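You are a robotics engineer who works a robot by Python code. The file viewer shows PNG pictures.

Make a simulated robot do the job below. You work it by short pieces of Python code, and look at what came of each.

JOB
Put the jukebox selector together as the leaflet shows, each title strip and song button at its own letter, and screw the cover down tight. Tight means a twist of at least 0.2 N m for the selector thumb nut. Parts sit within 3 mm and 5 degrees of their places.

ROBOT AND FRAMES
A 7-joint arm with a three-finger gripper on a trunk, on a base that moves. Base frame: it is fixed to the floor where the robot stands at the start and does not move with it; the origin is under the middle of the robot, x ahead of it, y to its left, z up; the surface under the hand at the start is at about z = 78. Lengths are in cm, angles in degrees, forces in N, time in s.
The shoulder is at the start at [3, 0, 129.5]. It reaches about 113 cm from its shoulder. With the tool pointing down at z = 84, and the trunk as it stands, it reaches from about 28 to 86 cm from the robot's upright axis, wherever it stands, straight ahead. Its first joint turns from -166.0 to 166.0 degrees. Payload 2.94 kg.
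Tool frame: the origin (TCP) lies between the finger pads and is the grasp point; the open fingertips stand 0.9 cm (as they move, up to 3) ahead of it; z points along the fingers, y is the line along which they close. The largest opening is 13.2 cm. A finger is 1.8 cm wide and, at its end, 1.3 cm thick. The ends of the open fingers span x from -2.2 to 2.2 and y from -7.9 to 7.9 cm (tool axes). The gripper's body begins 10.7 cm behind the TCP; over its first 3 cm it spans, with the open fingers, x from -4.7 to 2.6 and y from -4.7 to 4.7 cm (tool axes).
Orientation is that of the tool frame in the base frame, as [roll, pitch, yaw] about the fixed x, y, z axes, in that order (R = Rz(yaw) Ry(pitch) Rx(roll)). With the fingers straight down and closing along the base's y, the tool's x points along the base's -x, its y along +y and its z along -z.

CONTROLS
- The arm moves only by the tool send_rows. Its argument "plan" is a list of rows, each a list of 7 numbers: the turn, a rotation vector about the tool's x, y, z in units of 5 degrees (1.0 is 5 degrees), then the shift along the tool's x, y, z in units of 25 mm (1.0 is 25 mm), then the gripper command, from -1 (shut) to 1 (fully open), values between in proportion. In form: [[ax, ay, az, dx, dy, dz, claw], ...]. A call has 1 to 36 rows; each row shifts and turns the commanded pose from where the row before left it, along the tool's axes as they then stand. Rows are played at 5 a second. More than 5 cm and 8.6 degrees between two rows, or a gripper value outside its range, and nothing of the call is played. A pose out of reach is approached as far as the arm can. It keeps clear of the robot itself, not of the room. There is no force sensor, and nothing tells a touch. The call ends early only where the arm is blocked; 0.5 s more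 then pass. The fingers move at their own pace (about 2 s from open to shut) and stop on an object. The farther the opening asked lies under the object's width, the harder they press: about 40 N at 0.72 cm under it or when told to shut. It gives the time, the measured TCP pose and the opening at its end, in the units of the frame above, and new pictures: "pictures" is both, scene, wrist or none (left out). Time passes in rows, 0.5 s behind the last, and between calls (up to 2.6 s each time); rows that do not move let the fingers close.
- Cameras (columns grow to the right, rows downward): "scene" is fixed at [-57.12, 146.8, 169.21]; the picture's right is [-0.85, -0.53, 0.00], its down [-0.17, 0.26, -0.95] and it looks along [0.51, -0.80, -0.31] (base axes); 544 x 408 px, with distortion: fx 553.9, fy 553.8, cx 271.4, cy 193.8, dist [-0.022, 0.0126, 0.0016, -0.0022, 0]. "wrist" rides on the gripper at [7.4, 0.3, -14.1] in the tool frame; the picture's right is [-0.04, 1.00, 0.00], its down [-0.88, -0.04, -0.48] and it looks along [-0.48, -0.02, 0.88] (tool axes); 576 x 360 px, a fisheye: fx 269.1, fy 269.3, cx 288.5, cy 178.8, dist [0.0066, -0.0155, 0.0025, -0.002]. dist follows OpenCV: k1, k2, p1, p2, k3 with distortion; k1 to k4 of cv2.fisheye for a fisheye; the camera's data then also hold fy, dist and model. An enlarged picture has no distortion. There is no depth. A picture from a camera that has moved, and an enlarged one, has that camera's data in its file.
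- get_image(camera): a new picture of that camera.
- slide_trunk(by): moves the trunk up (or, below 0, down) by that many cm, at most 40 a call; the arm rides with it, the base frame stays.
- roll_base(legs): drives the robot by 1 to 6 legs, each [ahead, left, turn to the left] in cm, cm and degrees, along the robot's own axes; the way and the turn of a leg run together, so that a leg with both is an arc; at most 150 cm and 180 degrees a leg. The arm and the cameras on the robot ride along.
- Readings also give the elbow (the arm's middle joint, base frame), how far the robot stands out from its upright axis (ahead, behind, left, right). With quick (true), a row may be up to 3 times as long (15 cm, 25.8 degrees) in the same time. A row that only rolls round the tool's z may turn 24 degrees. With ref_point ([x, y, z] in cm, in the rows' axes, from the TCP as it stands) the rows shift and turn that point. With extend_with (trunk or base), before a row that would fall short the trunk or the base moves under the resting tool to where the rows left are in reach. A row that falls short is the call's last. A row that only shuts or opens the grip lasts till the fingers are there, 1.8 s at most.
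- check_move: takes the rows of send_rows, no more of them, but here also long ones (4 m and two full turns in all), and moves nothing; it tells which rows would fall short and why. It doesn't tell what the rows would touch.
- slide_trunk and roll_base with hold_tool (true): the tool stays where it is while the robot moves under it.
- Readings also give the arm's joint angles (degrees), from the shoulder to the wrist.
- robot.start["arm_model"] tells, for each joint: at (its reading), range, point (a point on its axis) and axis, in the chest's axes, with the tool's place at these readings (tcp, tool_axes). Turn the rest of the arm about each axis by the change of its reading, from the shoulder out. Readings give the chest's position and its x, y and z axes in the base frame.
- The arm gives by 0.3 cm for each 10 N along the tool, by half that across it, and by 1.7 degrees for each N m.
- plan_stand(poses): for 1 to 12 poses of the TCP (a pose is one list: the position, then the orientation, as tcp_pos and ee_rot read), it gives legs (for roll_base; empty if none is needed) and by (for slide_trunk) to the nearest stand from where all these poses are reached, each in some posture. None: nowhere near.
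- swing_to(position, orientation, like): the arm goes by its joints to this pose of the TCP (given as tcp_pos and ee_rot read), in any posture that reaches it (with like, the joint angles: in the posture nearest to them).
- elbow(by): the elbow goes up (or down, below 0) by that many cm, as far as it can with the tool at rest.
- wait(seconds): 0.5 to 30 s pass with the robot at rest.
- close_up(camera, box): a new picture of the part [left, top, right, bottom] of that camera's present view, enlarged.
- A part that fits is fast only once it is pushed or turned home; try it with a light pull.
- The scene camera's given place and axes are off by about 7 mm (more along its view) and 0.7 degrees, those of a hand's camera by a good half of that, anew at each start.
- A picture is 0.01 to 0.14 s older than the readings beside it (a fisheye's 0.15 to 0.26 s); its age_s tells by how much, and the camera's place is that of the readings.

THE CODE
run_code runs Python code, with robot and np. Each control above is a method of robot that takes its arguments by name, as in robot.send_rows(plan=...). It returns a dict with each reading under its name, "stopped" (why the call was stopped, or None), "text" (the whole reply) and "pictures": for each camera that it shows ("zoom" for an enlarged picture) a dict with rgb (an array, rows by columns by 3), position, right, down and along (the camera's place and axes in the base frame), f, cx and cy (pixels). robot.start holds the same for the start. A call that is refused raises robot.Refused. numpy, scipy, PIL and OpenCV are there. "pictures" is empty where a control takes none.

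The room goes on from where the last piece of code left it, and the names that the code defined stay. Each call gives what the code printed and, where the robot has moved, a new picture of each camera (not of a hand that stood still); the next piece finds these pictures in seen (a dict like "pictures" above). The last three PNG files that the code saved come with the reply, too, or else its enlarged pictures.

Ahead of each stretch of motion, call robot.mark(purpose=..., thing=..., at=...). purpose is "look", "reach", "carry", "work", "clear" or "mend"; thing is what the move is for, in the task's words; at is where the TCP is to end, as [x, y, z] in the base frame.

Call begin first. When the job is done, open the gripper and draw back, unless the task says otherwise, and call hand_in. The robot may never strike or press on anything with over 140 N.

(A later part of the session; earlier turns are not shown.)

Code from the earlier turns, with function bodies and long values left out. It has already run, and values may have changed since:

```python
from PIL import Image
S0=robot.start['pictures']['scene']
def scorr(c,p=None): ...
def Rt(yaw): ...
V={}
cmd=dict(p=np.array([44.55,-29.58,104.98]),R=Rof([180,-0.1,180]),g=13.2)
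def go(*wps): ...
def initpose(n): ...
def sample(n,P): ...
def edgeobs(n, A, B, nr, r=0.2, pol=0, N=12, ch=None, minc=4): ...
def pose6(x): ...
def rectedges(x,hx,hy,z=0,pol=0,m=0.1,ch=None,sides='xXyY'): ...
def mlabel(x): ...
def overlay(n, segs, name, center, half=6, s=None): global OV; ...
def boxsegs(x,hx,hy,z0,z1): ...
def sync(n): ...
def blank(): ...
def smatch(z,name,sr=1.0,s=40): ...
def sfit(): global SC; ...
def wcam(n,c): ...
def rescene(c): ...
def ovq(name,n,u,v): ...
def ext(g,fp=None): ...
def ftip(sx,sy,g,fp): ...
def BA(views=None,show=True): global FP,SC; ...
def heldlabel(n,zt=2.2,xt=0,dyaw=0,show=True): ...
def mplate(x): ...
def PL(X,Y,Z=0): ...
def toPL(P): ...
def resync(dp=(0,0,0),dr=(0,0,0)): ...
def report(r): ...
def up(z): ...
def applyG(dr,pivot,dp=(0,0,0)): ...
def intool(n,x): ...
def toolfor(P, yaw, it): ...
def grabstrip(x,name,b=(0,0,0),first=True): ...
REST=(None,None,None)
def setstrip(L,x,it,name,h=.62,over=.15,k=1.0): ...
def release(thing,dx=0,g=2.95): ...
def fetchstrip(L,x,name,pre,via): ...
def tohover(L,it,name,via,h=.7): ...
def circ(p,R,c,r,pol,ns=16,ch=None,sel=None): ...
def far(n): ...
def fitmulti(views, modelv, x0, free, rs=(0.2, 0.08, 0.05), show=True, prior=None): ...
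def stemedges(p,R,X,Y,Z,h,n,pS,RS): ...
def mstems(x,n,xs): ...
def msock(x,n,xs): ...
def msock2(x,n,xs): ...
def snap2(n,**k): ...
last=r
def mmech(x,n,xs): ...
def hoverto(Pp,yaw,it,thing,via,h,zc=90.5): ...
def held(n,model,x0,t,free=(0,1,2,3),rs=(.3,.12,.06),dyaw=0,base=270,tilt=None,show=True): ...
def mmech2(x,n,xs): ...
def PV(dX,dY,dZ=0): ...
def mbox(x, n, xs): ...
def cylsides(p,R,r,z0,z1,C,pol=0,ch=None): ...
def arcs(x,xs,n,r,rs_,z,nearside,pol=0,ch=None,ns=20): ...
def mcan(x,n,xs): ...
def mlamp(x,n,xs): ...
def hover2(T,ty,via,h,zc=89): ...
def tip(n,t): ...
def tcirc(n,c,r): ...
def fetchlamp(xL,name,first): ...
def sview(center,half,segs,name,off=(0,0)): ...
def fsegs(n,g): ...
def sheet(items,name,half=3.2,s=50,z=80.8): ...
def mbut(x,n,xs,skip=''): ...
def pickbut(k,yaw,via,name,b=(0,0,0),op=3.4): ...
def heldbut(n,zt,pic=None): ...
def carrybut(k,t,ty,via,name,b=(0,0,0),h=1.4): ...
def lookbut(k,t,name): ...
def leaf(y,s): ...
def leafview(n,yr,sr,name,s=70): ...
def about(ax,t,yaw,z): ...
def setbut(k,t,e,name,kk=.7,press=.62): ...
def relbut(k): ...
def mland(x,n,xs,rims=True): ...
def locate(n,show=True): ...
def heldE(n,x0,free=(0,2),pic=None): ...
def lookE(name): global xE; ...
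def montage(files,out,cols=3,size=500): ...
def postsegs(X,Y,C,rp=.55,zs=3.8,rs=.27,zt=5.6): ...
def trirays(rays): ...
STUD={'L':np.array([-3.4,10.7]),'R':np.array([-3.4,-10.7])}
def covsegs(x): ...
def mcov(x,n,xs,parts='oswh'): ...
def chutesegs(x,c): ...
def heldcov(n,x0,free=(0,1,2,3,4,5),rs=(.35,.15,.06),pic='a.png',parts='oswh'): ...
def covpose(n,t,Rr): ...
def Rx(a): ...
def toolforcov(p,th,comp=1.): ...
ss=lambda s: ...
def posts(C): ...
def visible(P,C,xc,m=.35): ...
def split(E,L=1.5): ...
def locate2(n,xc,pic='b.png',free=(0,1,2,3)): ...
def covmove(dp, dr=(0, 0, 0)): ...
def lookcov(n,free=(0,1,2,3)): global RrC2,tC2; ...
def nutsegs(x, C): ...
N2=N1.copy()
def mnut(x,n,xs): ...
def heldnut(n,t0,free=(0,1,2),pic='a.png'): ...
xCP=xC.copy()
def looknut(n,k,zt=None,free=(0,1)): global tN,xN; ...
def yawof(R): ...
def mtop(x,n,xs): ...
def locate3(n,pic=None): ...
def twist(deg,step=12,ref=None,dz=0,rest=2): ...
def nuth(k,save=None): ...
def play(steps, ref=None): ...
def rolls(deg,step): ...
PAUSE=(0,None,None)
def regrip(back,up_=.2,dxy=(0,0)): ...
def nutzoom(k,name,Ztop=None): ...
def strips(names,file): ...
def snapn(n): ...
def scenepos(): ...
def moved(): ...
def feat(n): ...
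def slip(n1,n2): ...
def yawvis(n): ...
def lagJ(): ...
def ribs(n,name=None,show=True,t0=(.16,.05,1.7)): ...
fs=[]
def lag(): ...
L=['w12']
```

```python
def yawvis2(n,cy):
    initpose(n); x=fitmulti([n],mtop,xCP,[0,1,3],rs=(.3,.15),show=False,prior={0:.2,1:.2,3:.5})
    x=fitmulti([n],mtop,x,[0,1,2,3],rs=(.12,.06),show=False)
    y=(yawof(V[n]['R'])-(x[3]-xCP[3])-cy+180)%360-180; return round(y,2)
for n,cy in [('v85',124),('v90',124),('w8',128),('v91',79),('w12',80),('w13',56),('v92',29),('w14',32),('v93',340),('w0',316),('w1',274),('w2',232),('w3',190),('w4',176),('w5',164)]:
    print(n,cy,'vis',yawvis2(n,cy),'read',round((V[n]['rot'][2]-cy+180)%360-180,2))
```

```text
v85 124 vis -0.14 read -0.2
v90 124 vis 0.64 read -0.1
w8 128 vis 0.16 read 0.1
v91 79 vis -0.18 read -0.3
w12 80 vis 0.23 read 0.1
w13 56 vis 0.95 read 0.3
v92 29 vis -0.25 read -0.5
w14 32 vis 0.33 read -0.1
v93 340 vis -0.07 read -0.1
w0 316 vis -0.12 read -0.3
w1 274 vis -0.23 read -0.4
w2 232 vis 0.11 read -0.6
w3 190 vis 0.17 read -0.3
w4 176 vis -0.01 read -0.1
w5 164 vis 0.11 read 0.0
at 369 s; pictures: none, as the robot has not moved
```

```python
robot.mark(purpose='clear',thing='selector thumb nut',at=up(89.3))
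go((None,None,3.7),REST,(up(89.2),36,None,1.3))
G=np.array([*N2[:2],81.2])-Rt(260)@[.03,.06,0]+[0.03,-.15,0]
robot.mark(purpose='reach',thing='selector thumb nut',at=list(G))
A=cmd['p'].copy(); B=G+[-.6,0,7.5]; wps=[]; N=25
for i in range(1,N+1):
    s=i/N; u=.5*s+.5*ss(s); p=A+(B-A)*u; p[2]+=1.9*np.sin(np.pi*s)**.7 if s<1 else 0
    wps.append((p,36+(244-36)*s,3.9))
wps+=[(G+[-.1,0,4.6],252,None),(G+[0,0,2.3],260,None),(G+[0,0,.8],None,None,.8),(G,None,None,.8),REST,(None,None,1.75)]
go(*wps)
print(last['finger_gap'])
snap2('x0')
zt=V['x0']['p'][2]*.5+cmd['p'][2]*.5-79.45+.07
tN,xN=heldnut('x0',[0.03,0.06,zt],[0,1])
sview(N2[:3]-[0,0,.5],1.8,nutsegs(xN,scorr(S0)['position']),'b.png')
```

```text
t 371.0 tcp [50.34, -13.45, 89.6] [-179.9, -0.2, 35.5] gap 3.71 err [0.03 0.25 0.4 ] [ 0.2 -0.1 -0.5] stop None J [32.0, 10.9, 36.2, 96.2, 0.5, 36.6, 112.2]
t 379.1 tcp [70.97, 13.67, 81.29] [179.8, 0.0, -100.3] gap 2.44 err [-0.1   0.18  0.09] [ 0.04  0.2  -0.3 ] stop None J [0.3, 33.7, 31.6, 74.3, 0.1, 40.4, -79.9]
2.44
x0 cam in tool [  7.5    0.24 -14.16] [[-0.0443, 0.999, 0.0009], [-0.8799, -0.0386, -0.4736], [-0.4731, -0.0218, 0.8807]] 9 5.9
fit [0.1, 0.066, 1.879, 0.0, 0.0] n 32 inl 32 med 0.003
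at 379 s; pictures: scene, wrist, a.png, b.png
```

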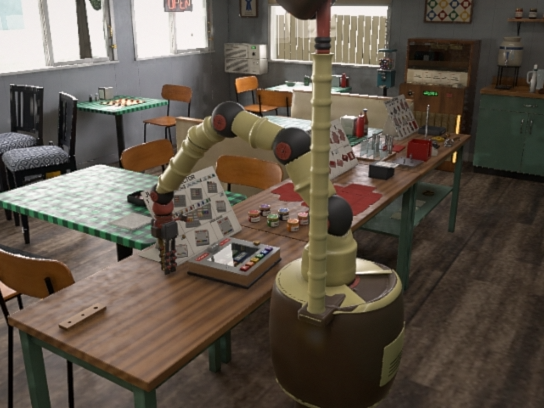

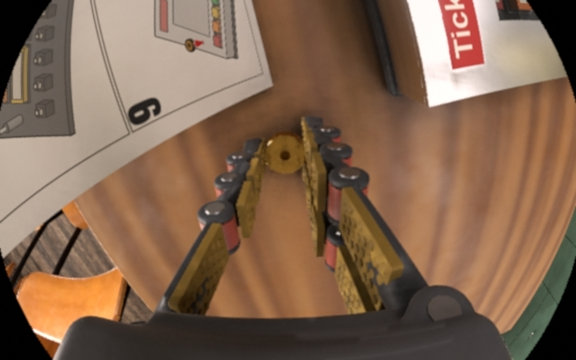

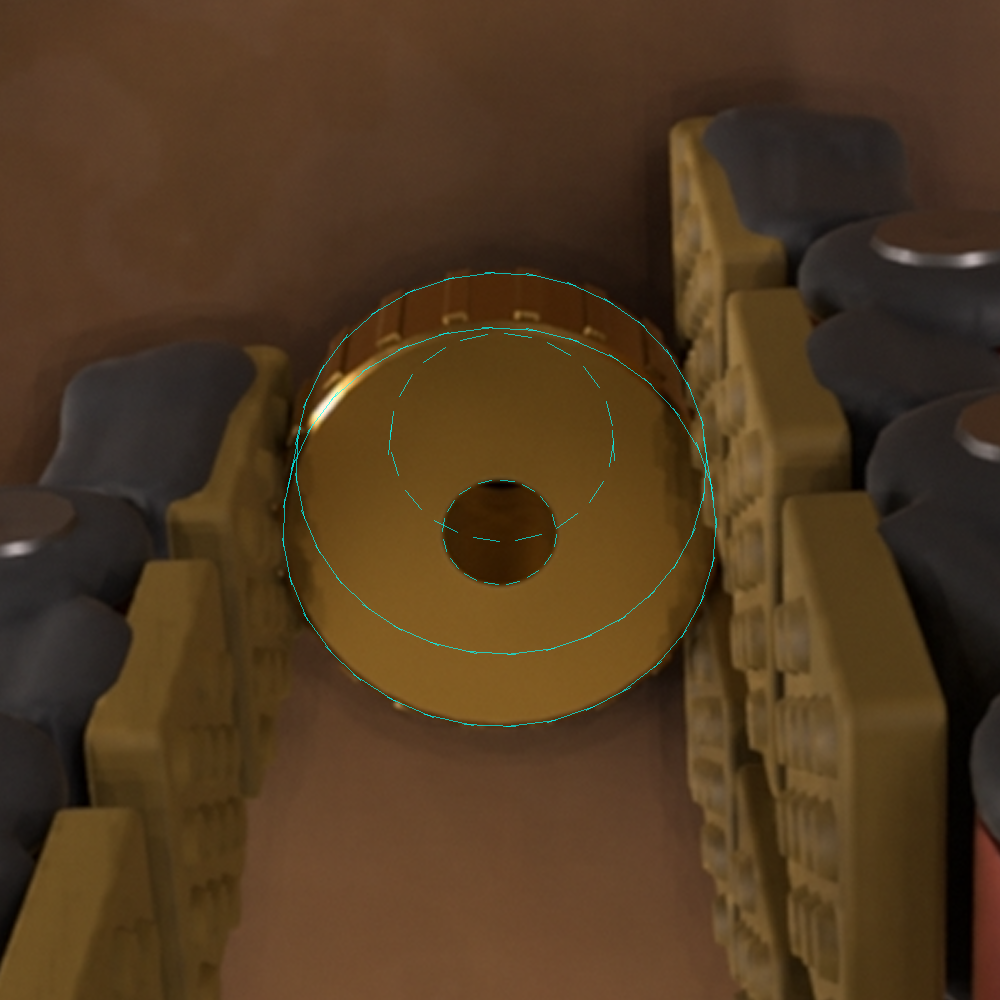

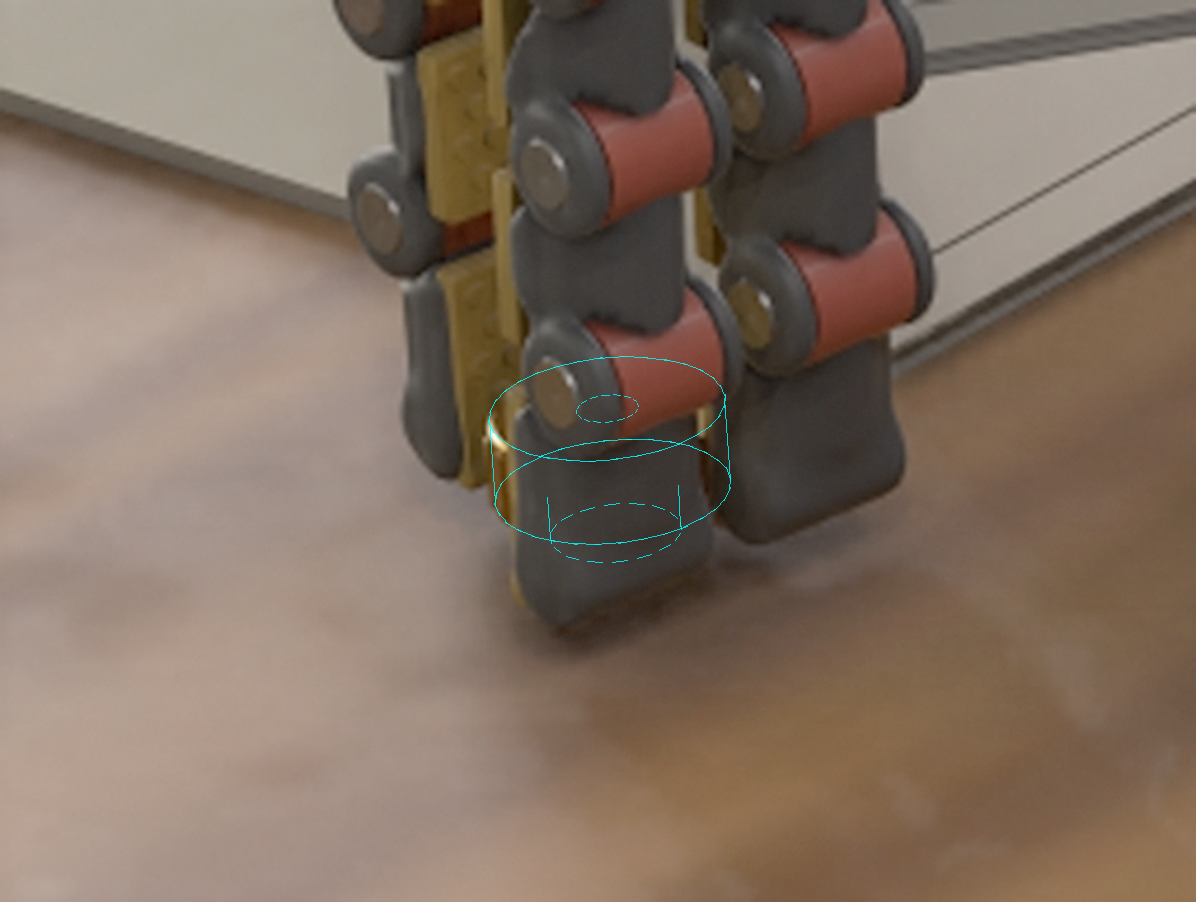

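```python
YS=338; tn=np.array([.1,.066,1.88])
H=PL(*STUD['L'],5.4+.5)-Rt(YS)@(tn+[0,0,1.5])+[0.12,-.15,-.08]
robot.mark(purpose='carry',thing='selector thumb nut',at=list(H-[0,0,1.4]))
go((cmd['p']+[0,0,1.5],None,None,1.5),((70,13.6,86.5),264,None,2.2),((67,13.2,89.4),276,None,2.5),((58,11,90.6),308,None,3),(H+[1.8,.7,1.8],332,None,3.0),(H+[0,0,.7],YS,None),(H,None,None,.4),REST,REST)
eN=looknut('x1','L')
```

```text
t 382.6 tcp [48.49, 8.03, 88.72] [179.9, 0.4, -22.1] gap 2.44 err [0.05 0.34 0.24] [ 0.06  0.41 -0.1 ] stop None J [7.9, 1.2, 40.3, 108.6, 0.0, 29.9, -165.6]
x1 cam in tool [  7.31   0.41 -14.03] [[-0.0466, 0.9989, -0.0016], [-0.8795, -0.0418, -0.474], [-0.4736, -0.0207, 0.8805]] 9 6.5
cover seen [-0.09  0.05  0.01  0.13]
x1 tcp [48.56  7.95 88.68] tcp - cmd [0.11 0.26 0.2 ] [ 0.    0.35 -0.31]
fit [0.088, 0.07, 1.879, 0.0, 0.0] n 32 inl 30 med 0.009
nut bottom - tip [0.21 0.1  0.62]
at 383 s; pictures: scene, wrist, c.png, b.png
```

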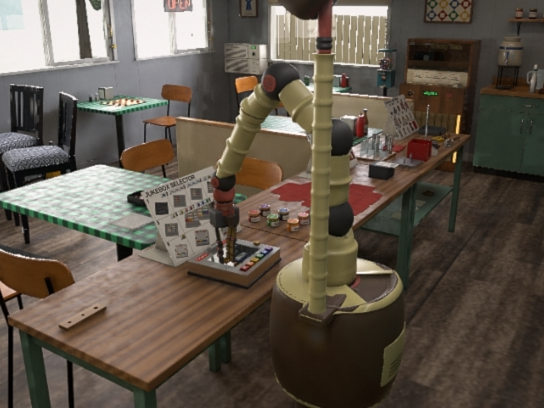

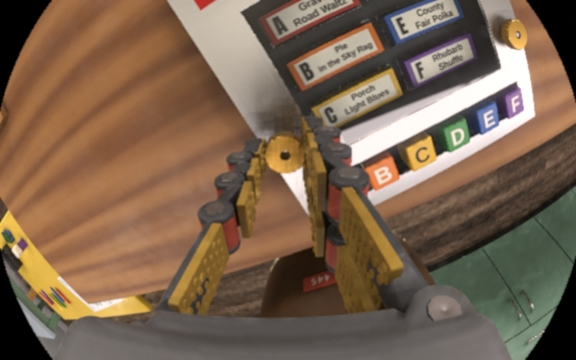

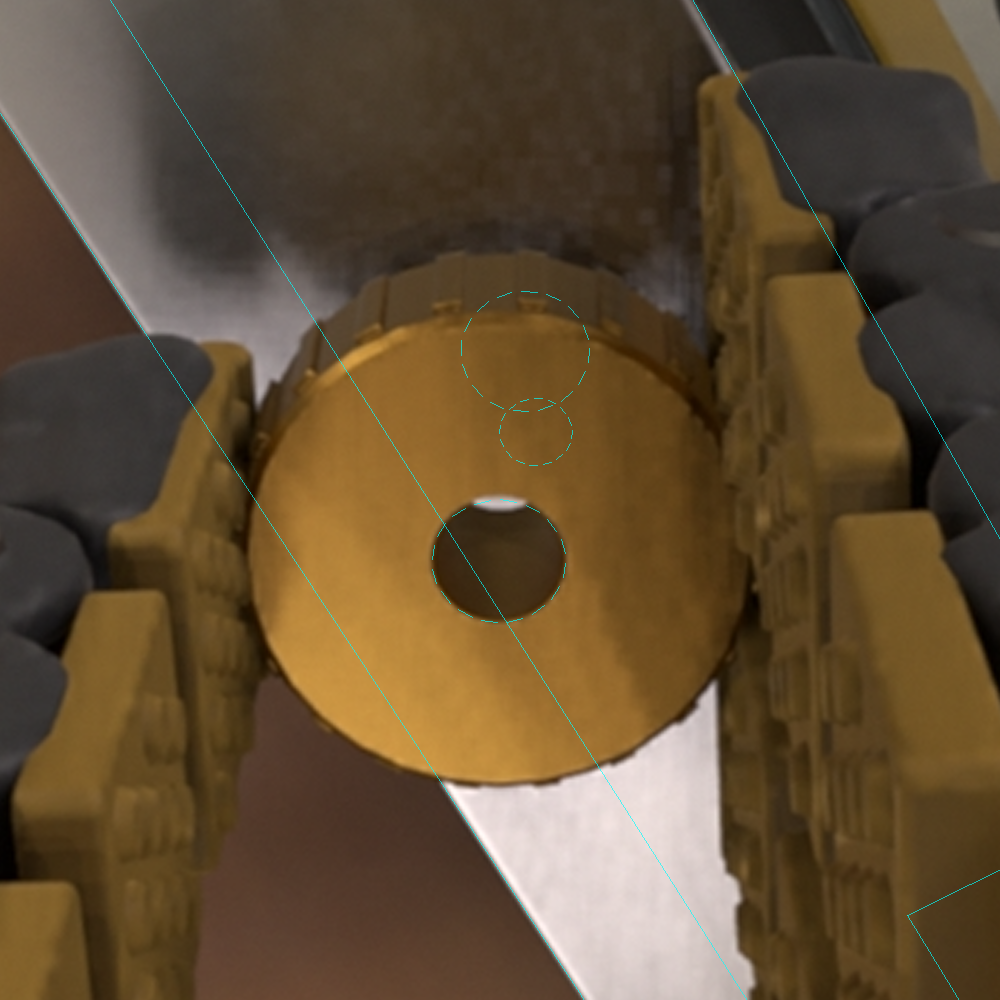

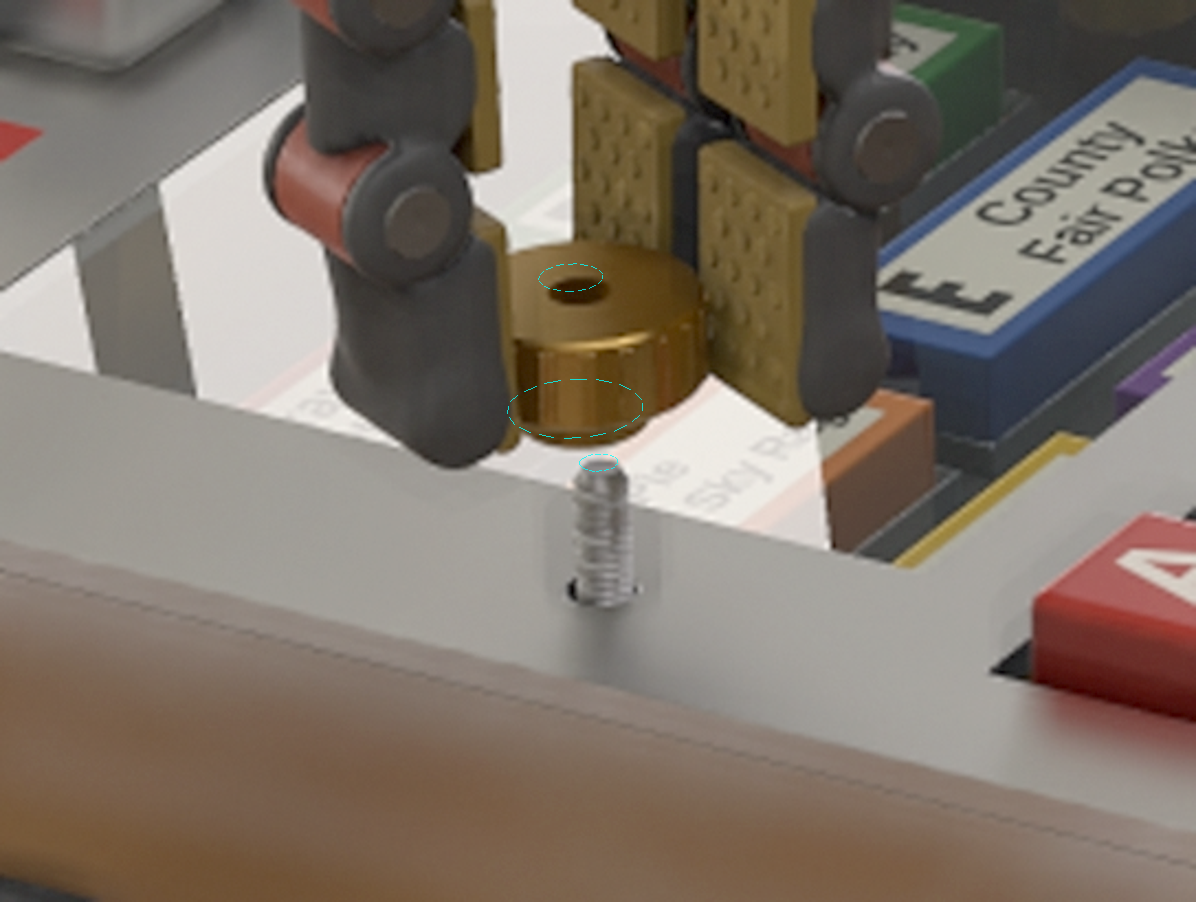

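```python
go((cmd['p']+PV(-.14,-.09,-.36),None,None,.2),REST,REST)
eN=looknut('x2','L',zt=1.96)
```

```text
t 383.5 tcp [48.47, 7.97, 88.17] [179.9, 0.4, -22.1] gap 2.44 err [0.16 0.39 0.05] [ 0.06  0.41 -0.1 ] stop None J [8.0, 1.5, 40.7, 108.6, 0.0, 29.4, -165.7]
x2 cam in tool [  7.48   0.46 -14.23] [[-0.0459, 0.9989, 0.0001], [-0.8788, -0.0404, -0.4754], [-0.4749, -0.0219, 0.8798]] 9 6.0
cover seen [ 0.08  0.04 -0.06  0.17]
x2 tcp [48.43  7.86 88.3 ] tcp - cmd [0.12 0.27 0.18] [ 0.06  0.38 -0.33]
fit [0.049, 0.067, 1.96, 0.0, 0.0] n 32 inl 31 med 0.011
nut bottom - tip [0.04 0.04 0.16]
at 384 s; pictures: scene, wrist, c.png, b.png
```

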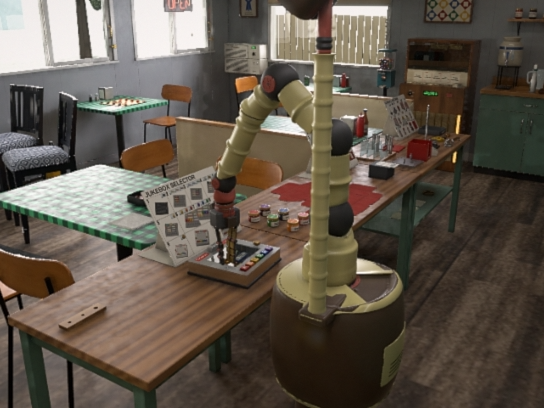

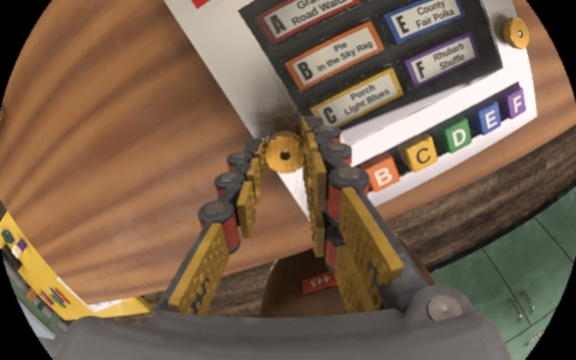

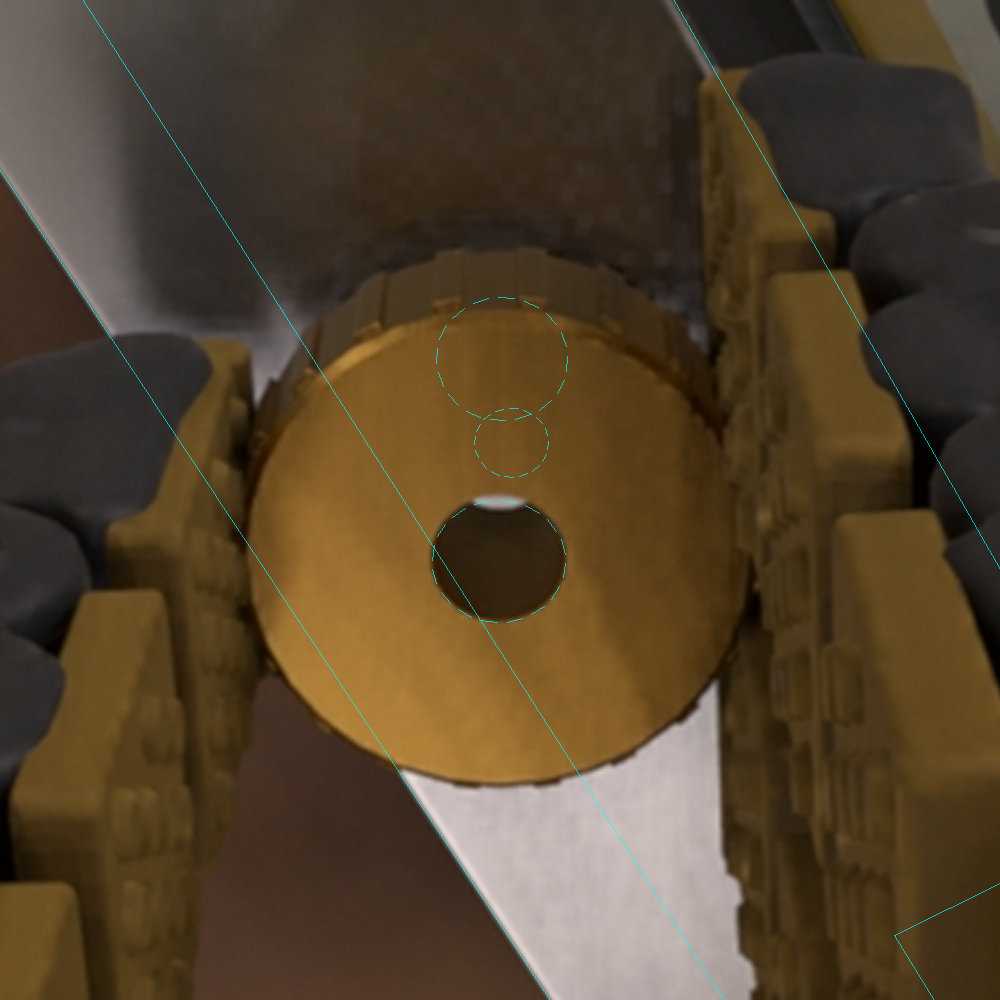

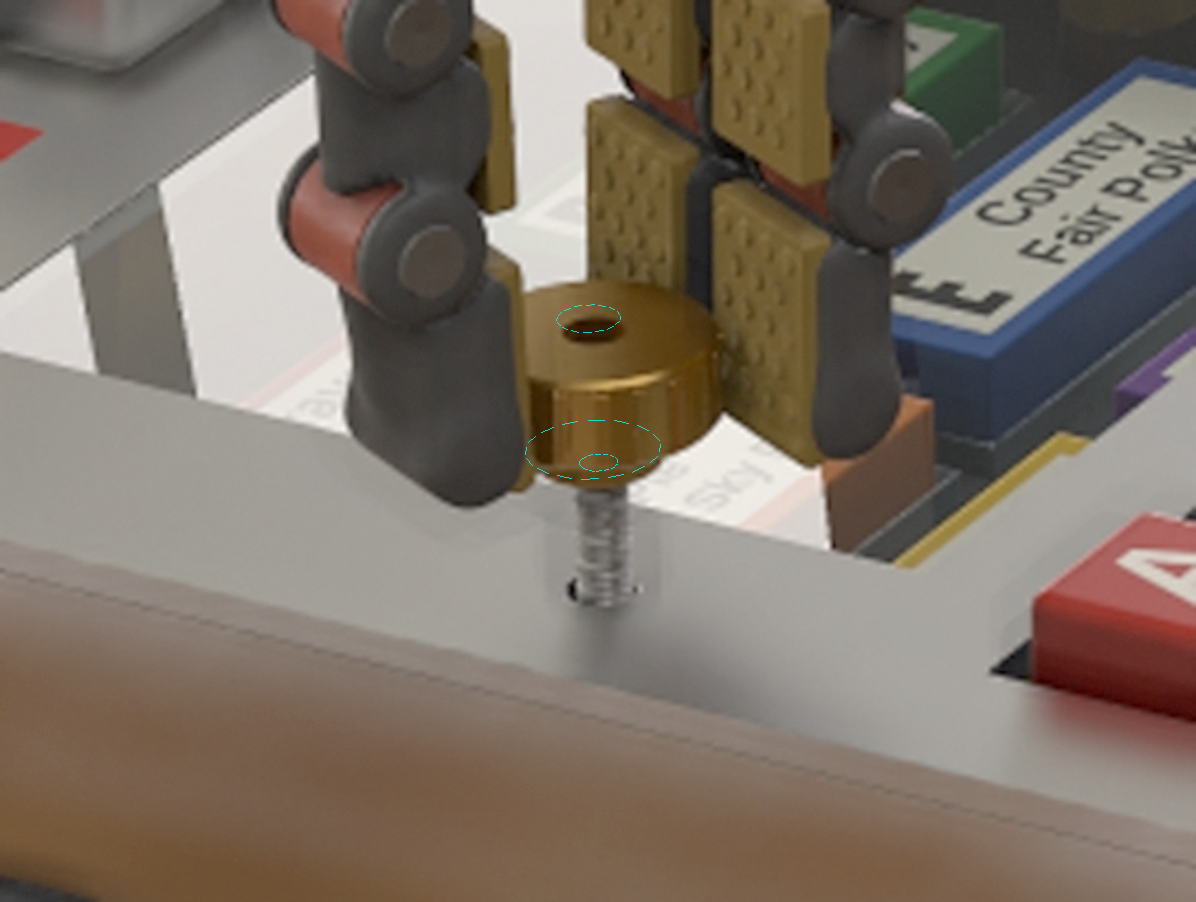

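```python
go((cmd['p']+PV(-.02,-.01,-.6),None,None,.2),(cmd['p']+PV(-.02,-.01,-1.42),None,None,.28),REST,REST)
eN=looknut('x3','L'); HL=[(0,nuth('L'))]
```

```text
t 385.4 tcp [48.4, 8.01, 87.03] [180.0, 0.0, -22.3] gap 2.44 err [0.11 0.44 0.33] [ 0.   0.  -0.3] stop None J [8.1, 2.4, 41.5, 108.3, 0.2, 27.7, -165.9]
x3 cam in tool [  7.49   0.37 -14.15] [[-0.0425, 0.9991, 0.0011], [-0.8796, -0.0369, -0.4742], [-0.4737, -0.0211, 0.8804]] 9 8.5
cover seen [ 0.05  0.1  -0.14  0.09]
x3 tcp [48.41  7.86 87.19] tcp - cmd [0.11 0.29 0.49] [ 0.02 -0.08 -0.35]
fit [0.039, 0.065, 1.96, 0.0, 0.0] n 32 inl 24 med 0.012
nut bottom - tip [ 0.04  0.05 -0.95]
nut hole dx px, top Z, area [1.759, 5.808, 267.914] [0.01 0.   0.64]
at 385 s; pictures: scene, wrist, c.png, b.png
```

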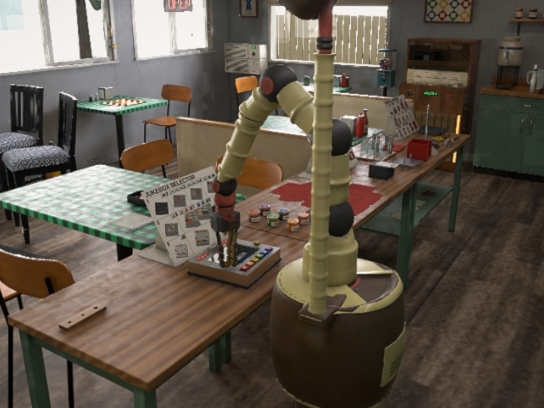

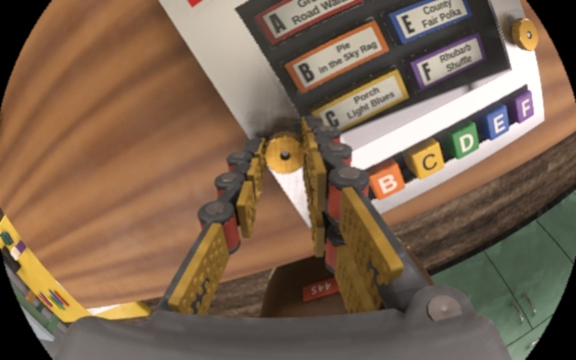

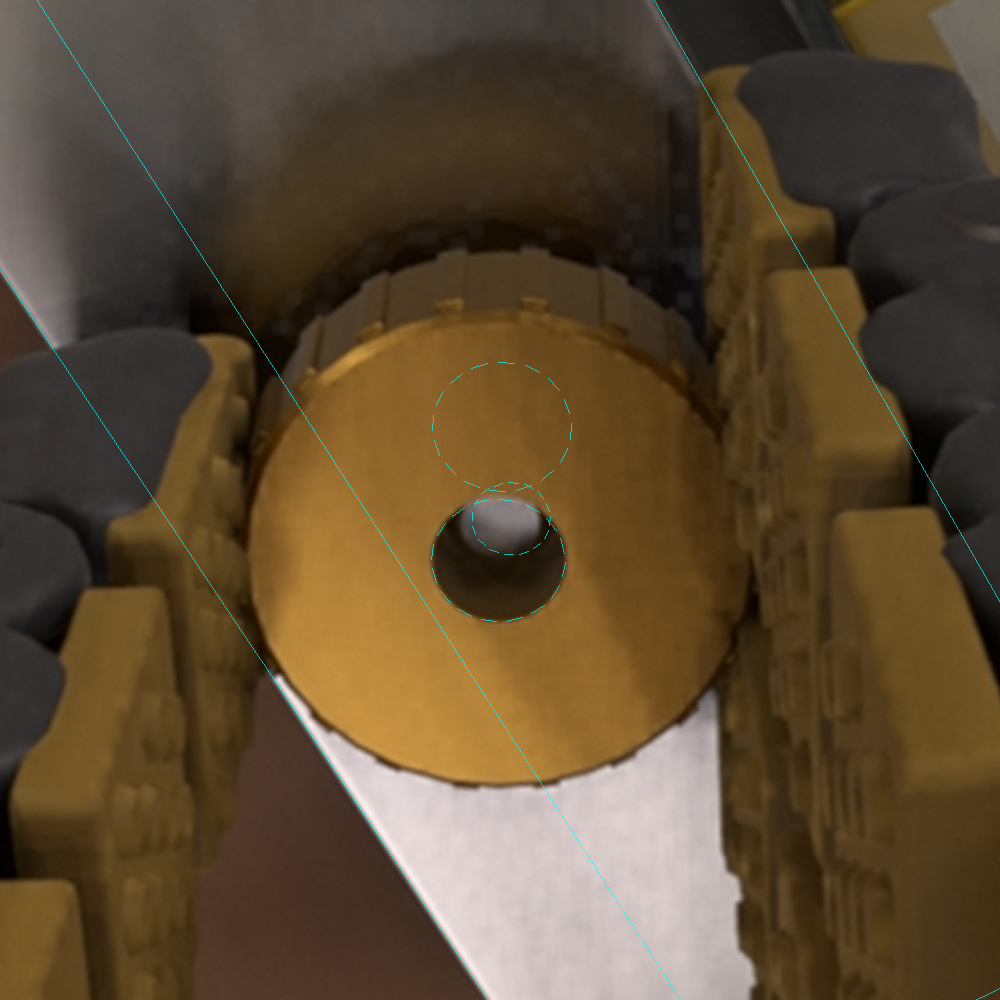

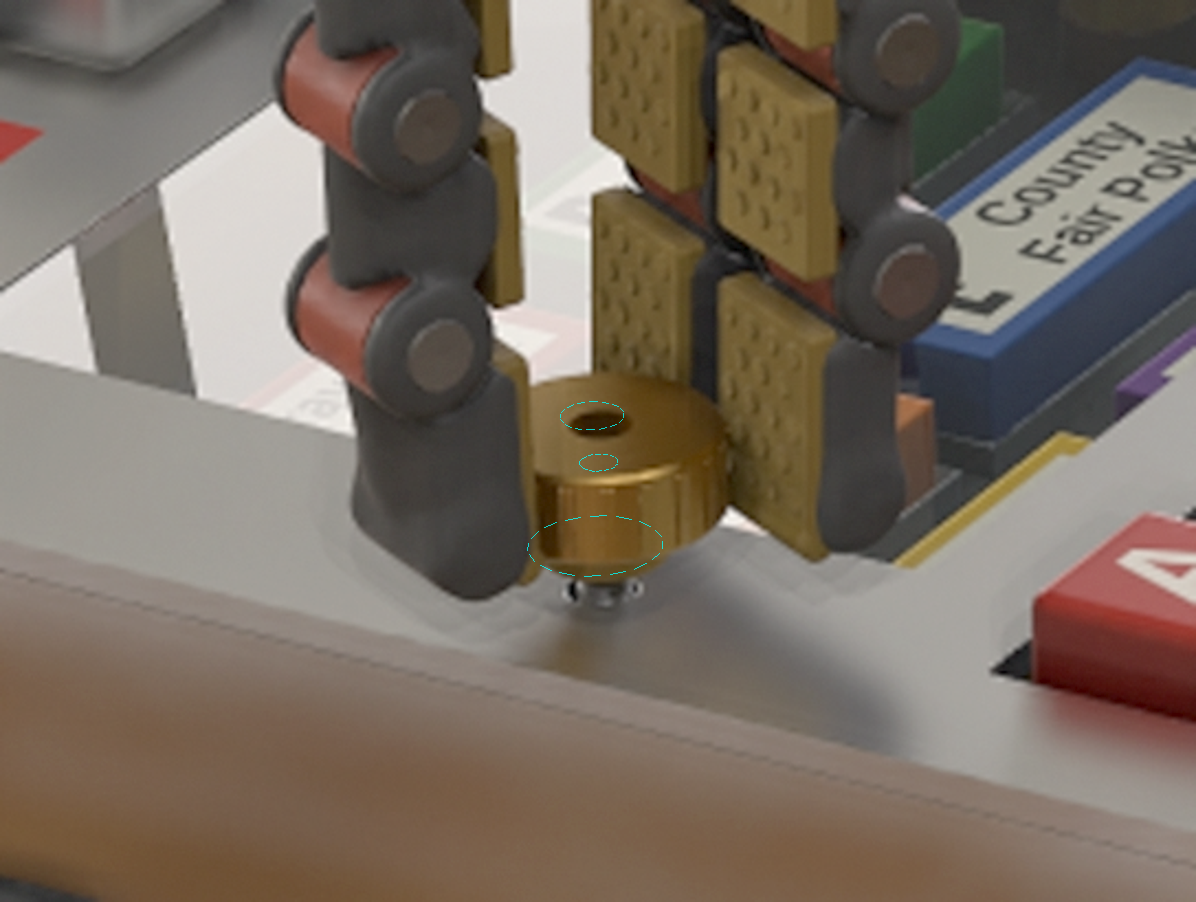

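```python
robot.mark(purpose='work',thing='selector thumb nut',at=up(cmd['p'][2]-.1))
REF=np.array([.03,.04,0])
play([(8,None,None),(12,None,None)]+rolls(314,21)+[PAUSE,PAUSE])
snap2('x4'); slip('x3','x4'); HL.append((334,nuth('L'))); nutzoom('L','a.png'); print(lag())
```

```text
t 389.4 tcp [48.27, 7.89, 86.96] [-179.8, -0.1, 3.9] gap 2.39 err [-0.    0.33  0.26] [ 0.21 -0.09 -0.1 ] stop None J [8.2, 2.4, 41.4, 108.6, 0.5, 27.4, 167.5]
x4 cam in tool [  7.55   0.3  -13.99] [[-0.0424, 0.9991, -0.0019], [-0.879, -0.0382, -0.4752], [-0.4749, -0.0185, 0.8799]] 9 7.8
slip x3 x4 0.0 0.62
nut hole dx px, top Z, area [6.87, 5.727, 82.586] [0.04 0.   0.87]
px/cm up 314.62299264577814 Z4 at (np.float64(578.1575127964143), np.float64(782.014274895736)) fore [-17.27 156.74]
(np.float64(-0.14), np.float64(-0.1))
at 389 s; pictures: scene, wrist, a.png
```

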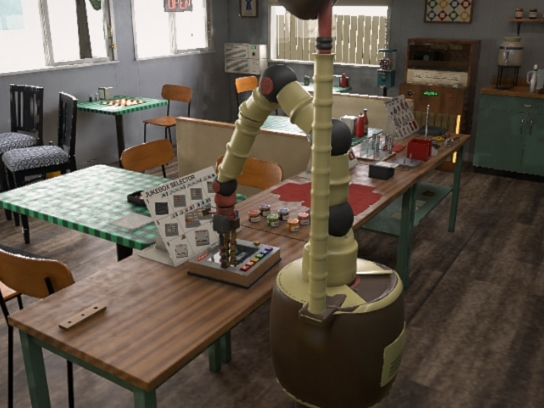

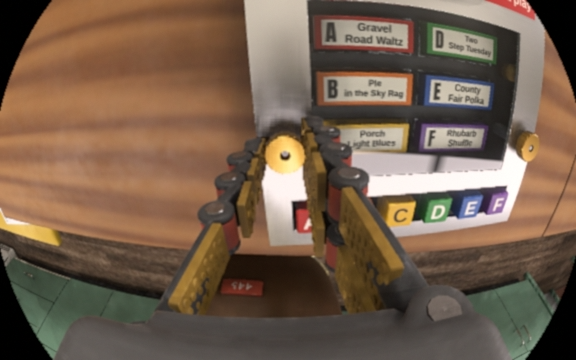

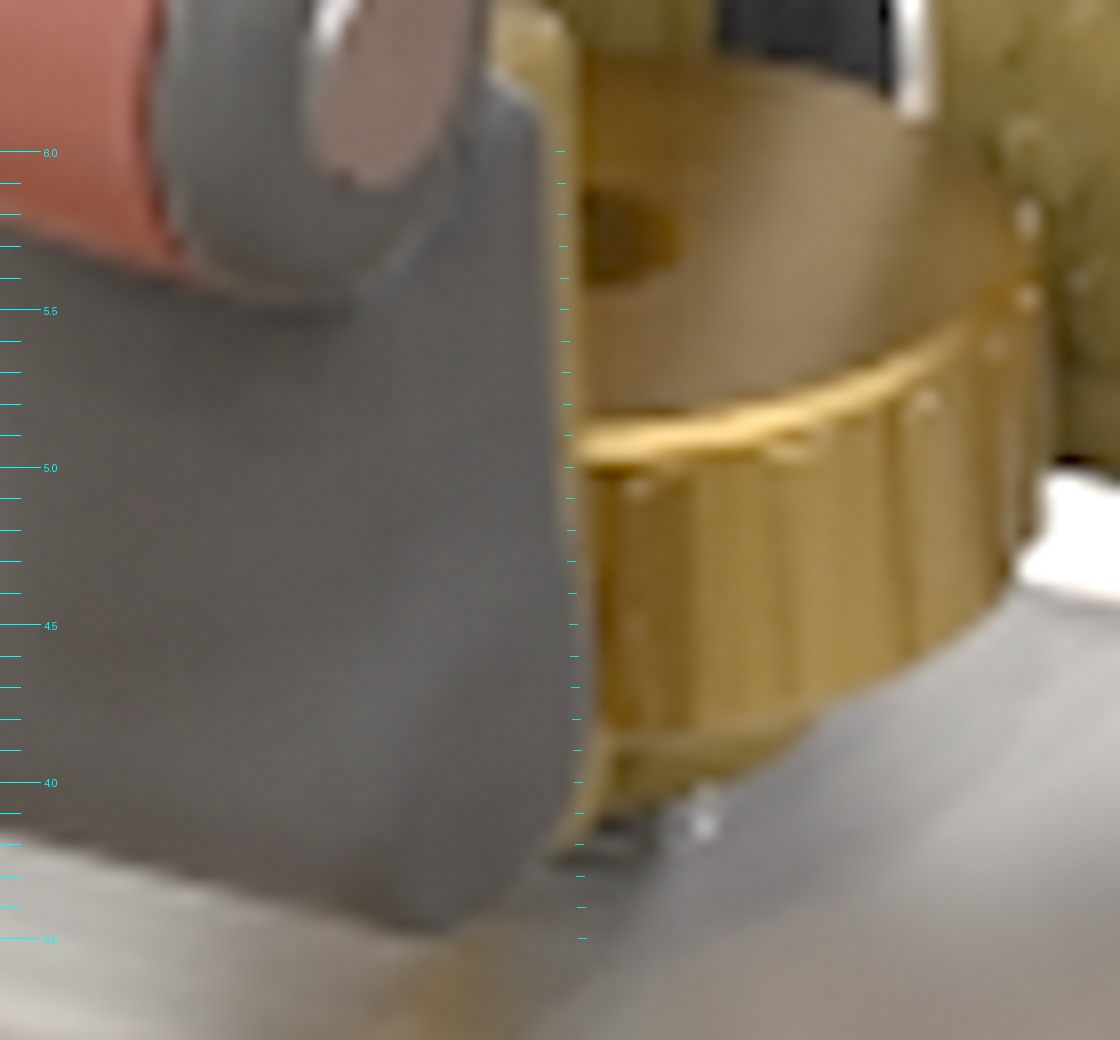

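```python
tot=334
for i,(u,d) in enumerate([(.18,.12),(.08,.1),(.08,.08)]):
    play(regrip(334,u)+[(8,(0,0,-d),None)]+rolls(326,22)+[PAUSE,PAUSE]); tot+=334
    h=nuth('L'); HL.append((tot,h)); m=moved(); print(tot,lag(),cmd['p'])
    if last['stopped'] or m>=2 or np.mean(lag())>.15 or (i<2 and HL[-2][1]-h<.05): break
snap2('x5'); nutzoom('L','a.png'); v=V['x5']; overlay('x5',[],'b.png',v['p']+v['R']@[.1,.05,2.1],2.4)
```

```text
t 398.4 tcp [48.36, 7.9, 87.01] [-179.9, -0.3, 4.2] gap 2.39 err [0.09 0.34 0.25] [ 0.12 -0.29  0.2 ] stop None J [8.3, 2.2, 40.7, 109.2, 0.6, 27.5, 167.0]
nut hole dx px, top Z, area [7.135, 5.637, 56.799] [0.   0.   0.85]
selector shift px [(0, 0, 0.94), (0, 0, 1.0)]
668 (np.float64(0.17), np.float64(0.2)) [48.27  7.56 86.76]
x5 cam in tool [  7.45   0.37 -13.93] [[-0.0429, 0.9991, 0.0002], [-0.8776, -0.0376, -0.4779], [-0.4774, -0.0207, 0.8784]] 9 6.0
px/cm up 314.62299264577814 Z4 at (np.float64(578.1575127964143), np.float64(782.014274895736)) fore [-17.27 156.74]
at 398 s; pictures: scene, wrist, a.png, b.png
```

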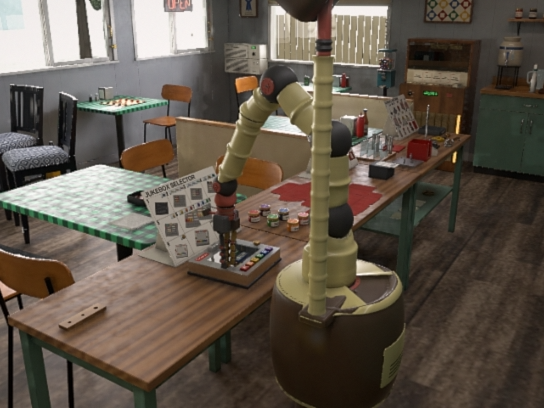

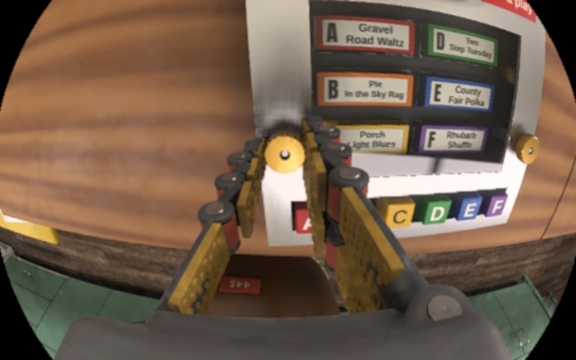

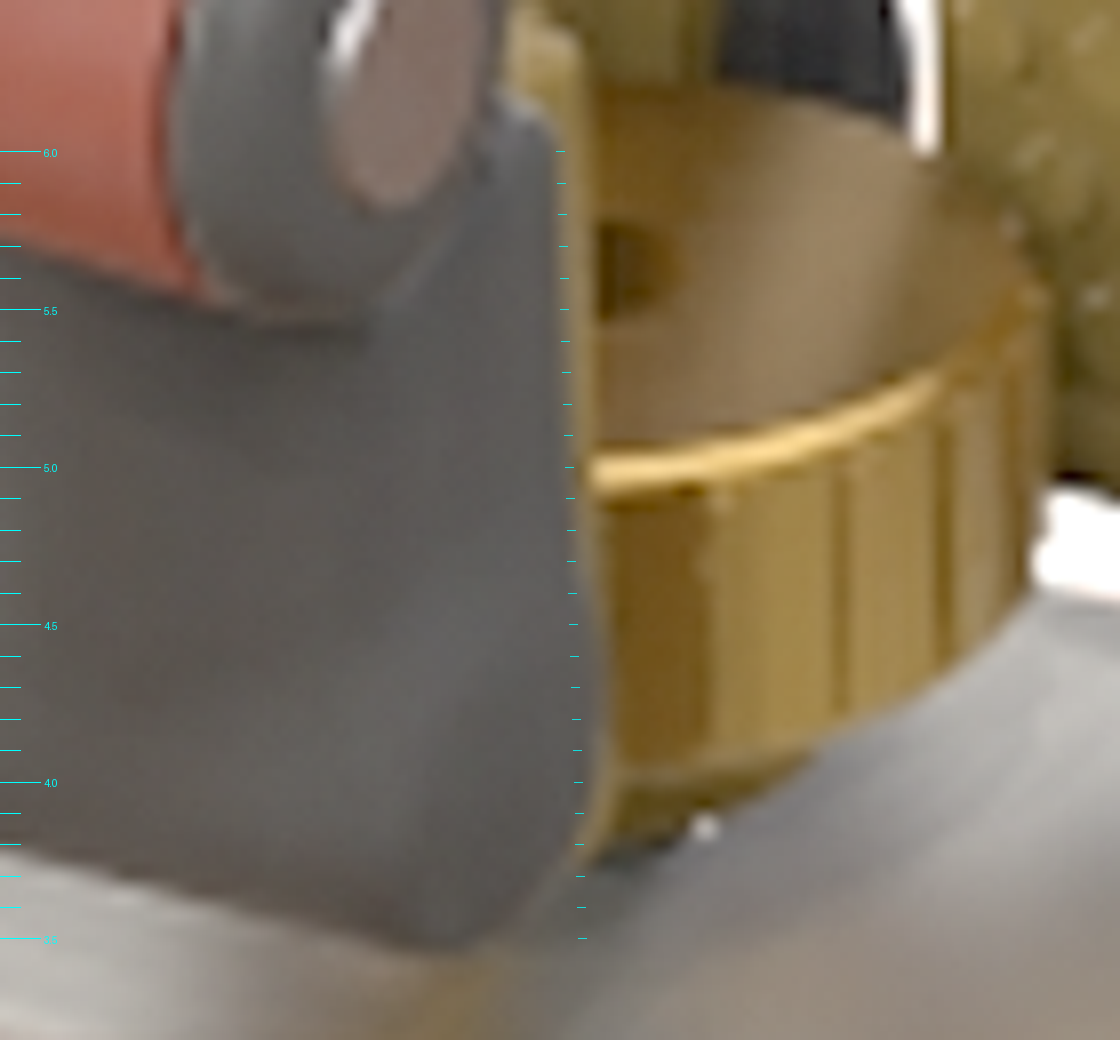

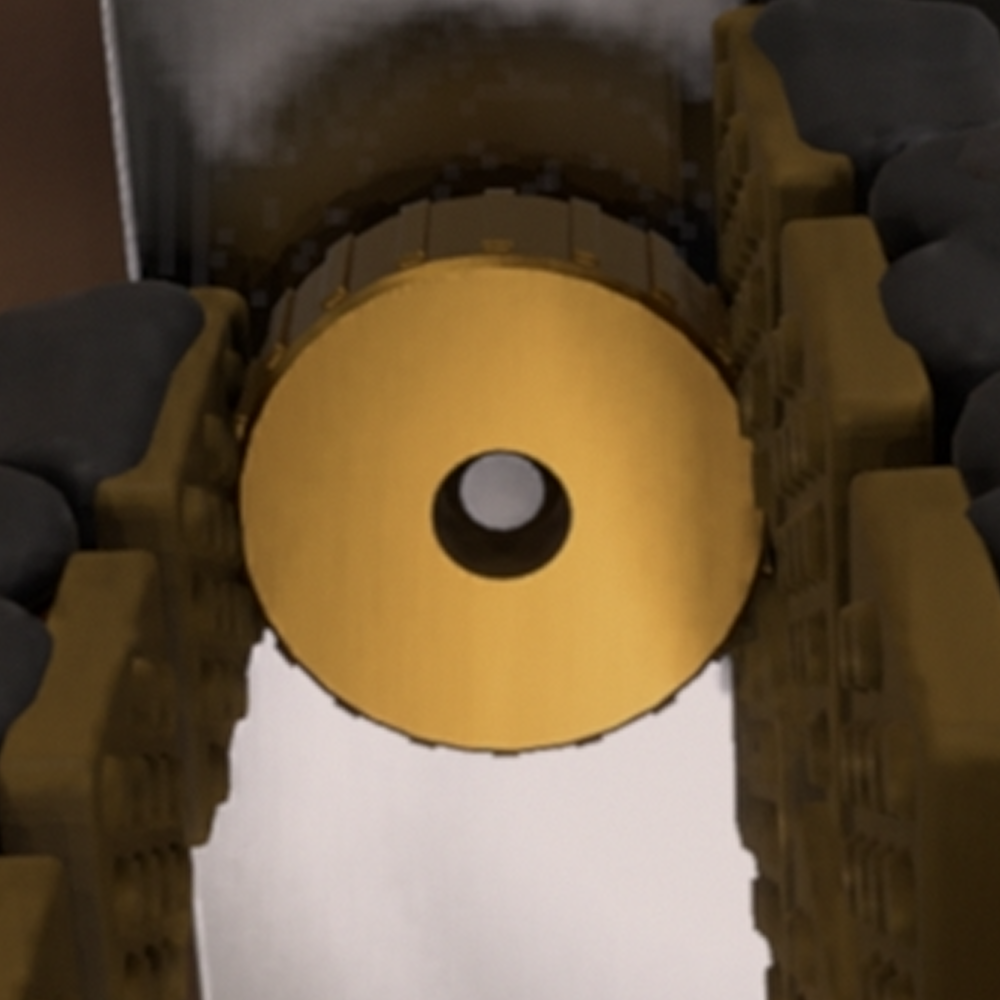

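```python
for i,(u,d) in enumerate([(.06,.08),(.06,.08)]):
    play(regrip(334,u)+[(8,(0,0,-d),None)]+rolls(326,22)+[PAUSE,PAUSE]); tot+=334
    h=nuth('L'); HL.append((tot,h)); m=moved(); print(tot,lag(),cmd['p'])
    if last['stopped'] or m>=2 or (i<1 and HL[-2][1]-h<.05): break
snap2('x6'); nutzoom('L','a.png'); v=V['x6']; overlay('x6',[],'b.png',v['p']+v['R']@[.1,.05,2.1],2.4)
```

```text
t 407.5 tcp [48.41, 7.87, 87.04] [-179.9, 0.0, 3.6] gap 2.39 err [0.14 0.31 0.3 ] [ 0.1   0.01 -0.4 ] stop None J [8.3, 2.4, 40.5, 109.2, 0.6, 27.7, 167.7]
nut hole dx px, top Z, area [6.688, 5.54, 45.237] [0.01 0.   1.5 ]
selector shift px [(0, 0, 0.94), (0, 0, 1.0)]
1002 (np.float64(-0.53), np.float64(-0.4)) [48.27  7.56 86.74]
t 416.3 tcp [48.36, 7.96, 86.91] [-179.9, 0.1, 4.0] gap 2.39 err [0.09 0.4  0.19] [ 0.09  0.11 -0.  ] stop None J [8.3, 2.6, 40.5, 109.0, 0.4, 27.8, 167.5]
nut hole dx px, top Z, area [16.671, 6.064, 46.1] [ 2.51  0.02 10.05]
selector shift px [(0, 0, 0.94), (0, 0, 1.0)]
1336 (np.float64(-0.15), np.float64(0.0)) [48.27  7.56 86.72]
x6 cam in tool [  7.48   0.47 -14.04] [[-0.0451, 0.999, 0.0011], [-0.8785, -0.0391, -0.4762], [-0.4757, -0.0224, 0.8793]] 9 6.1
px/cm up 314.62299264577814 Z4 at (np.float64(578.1575127964143), np.float64(782.014274895736)) fore [-17.27 156.74]
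at 416 s; pictures: scene, wrist, a.png, b.png
```

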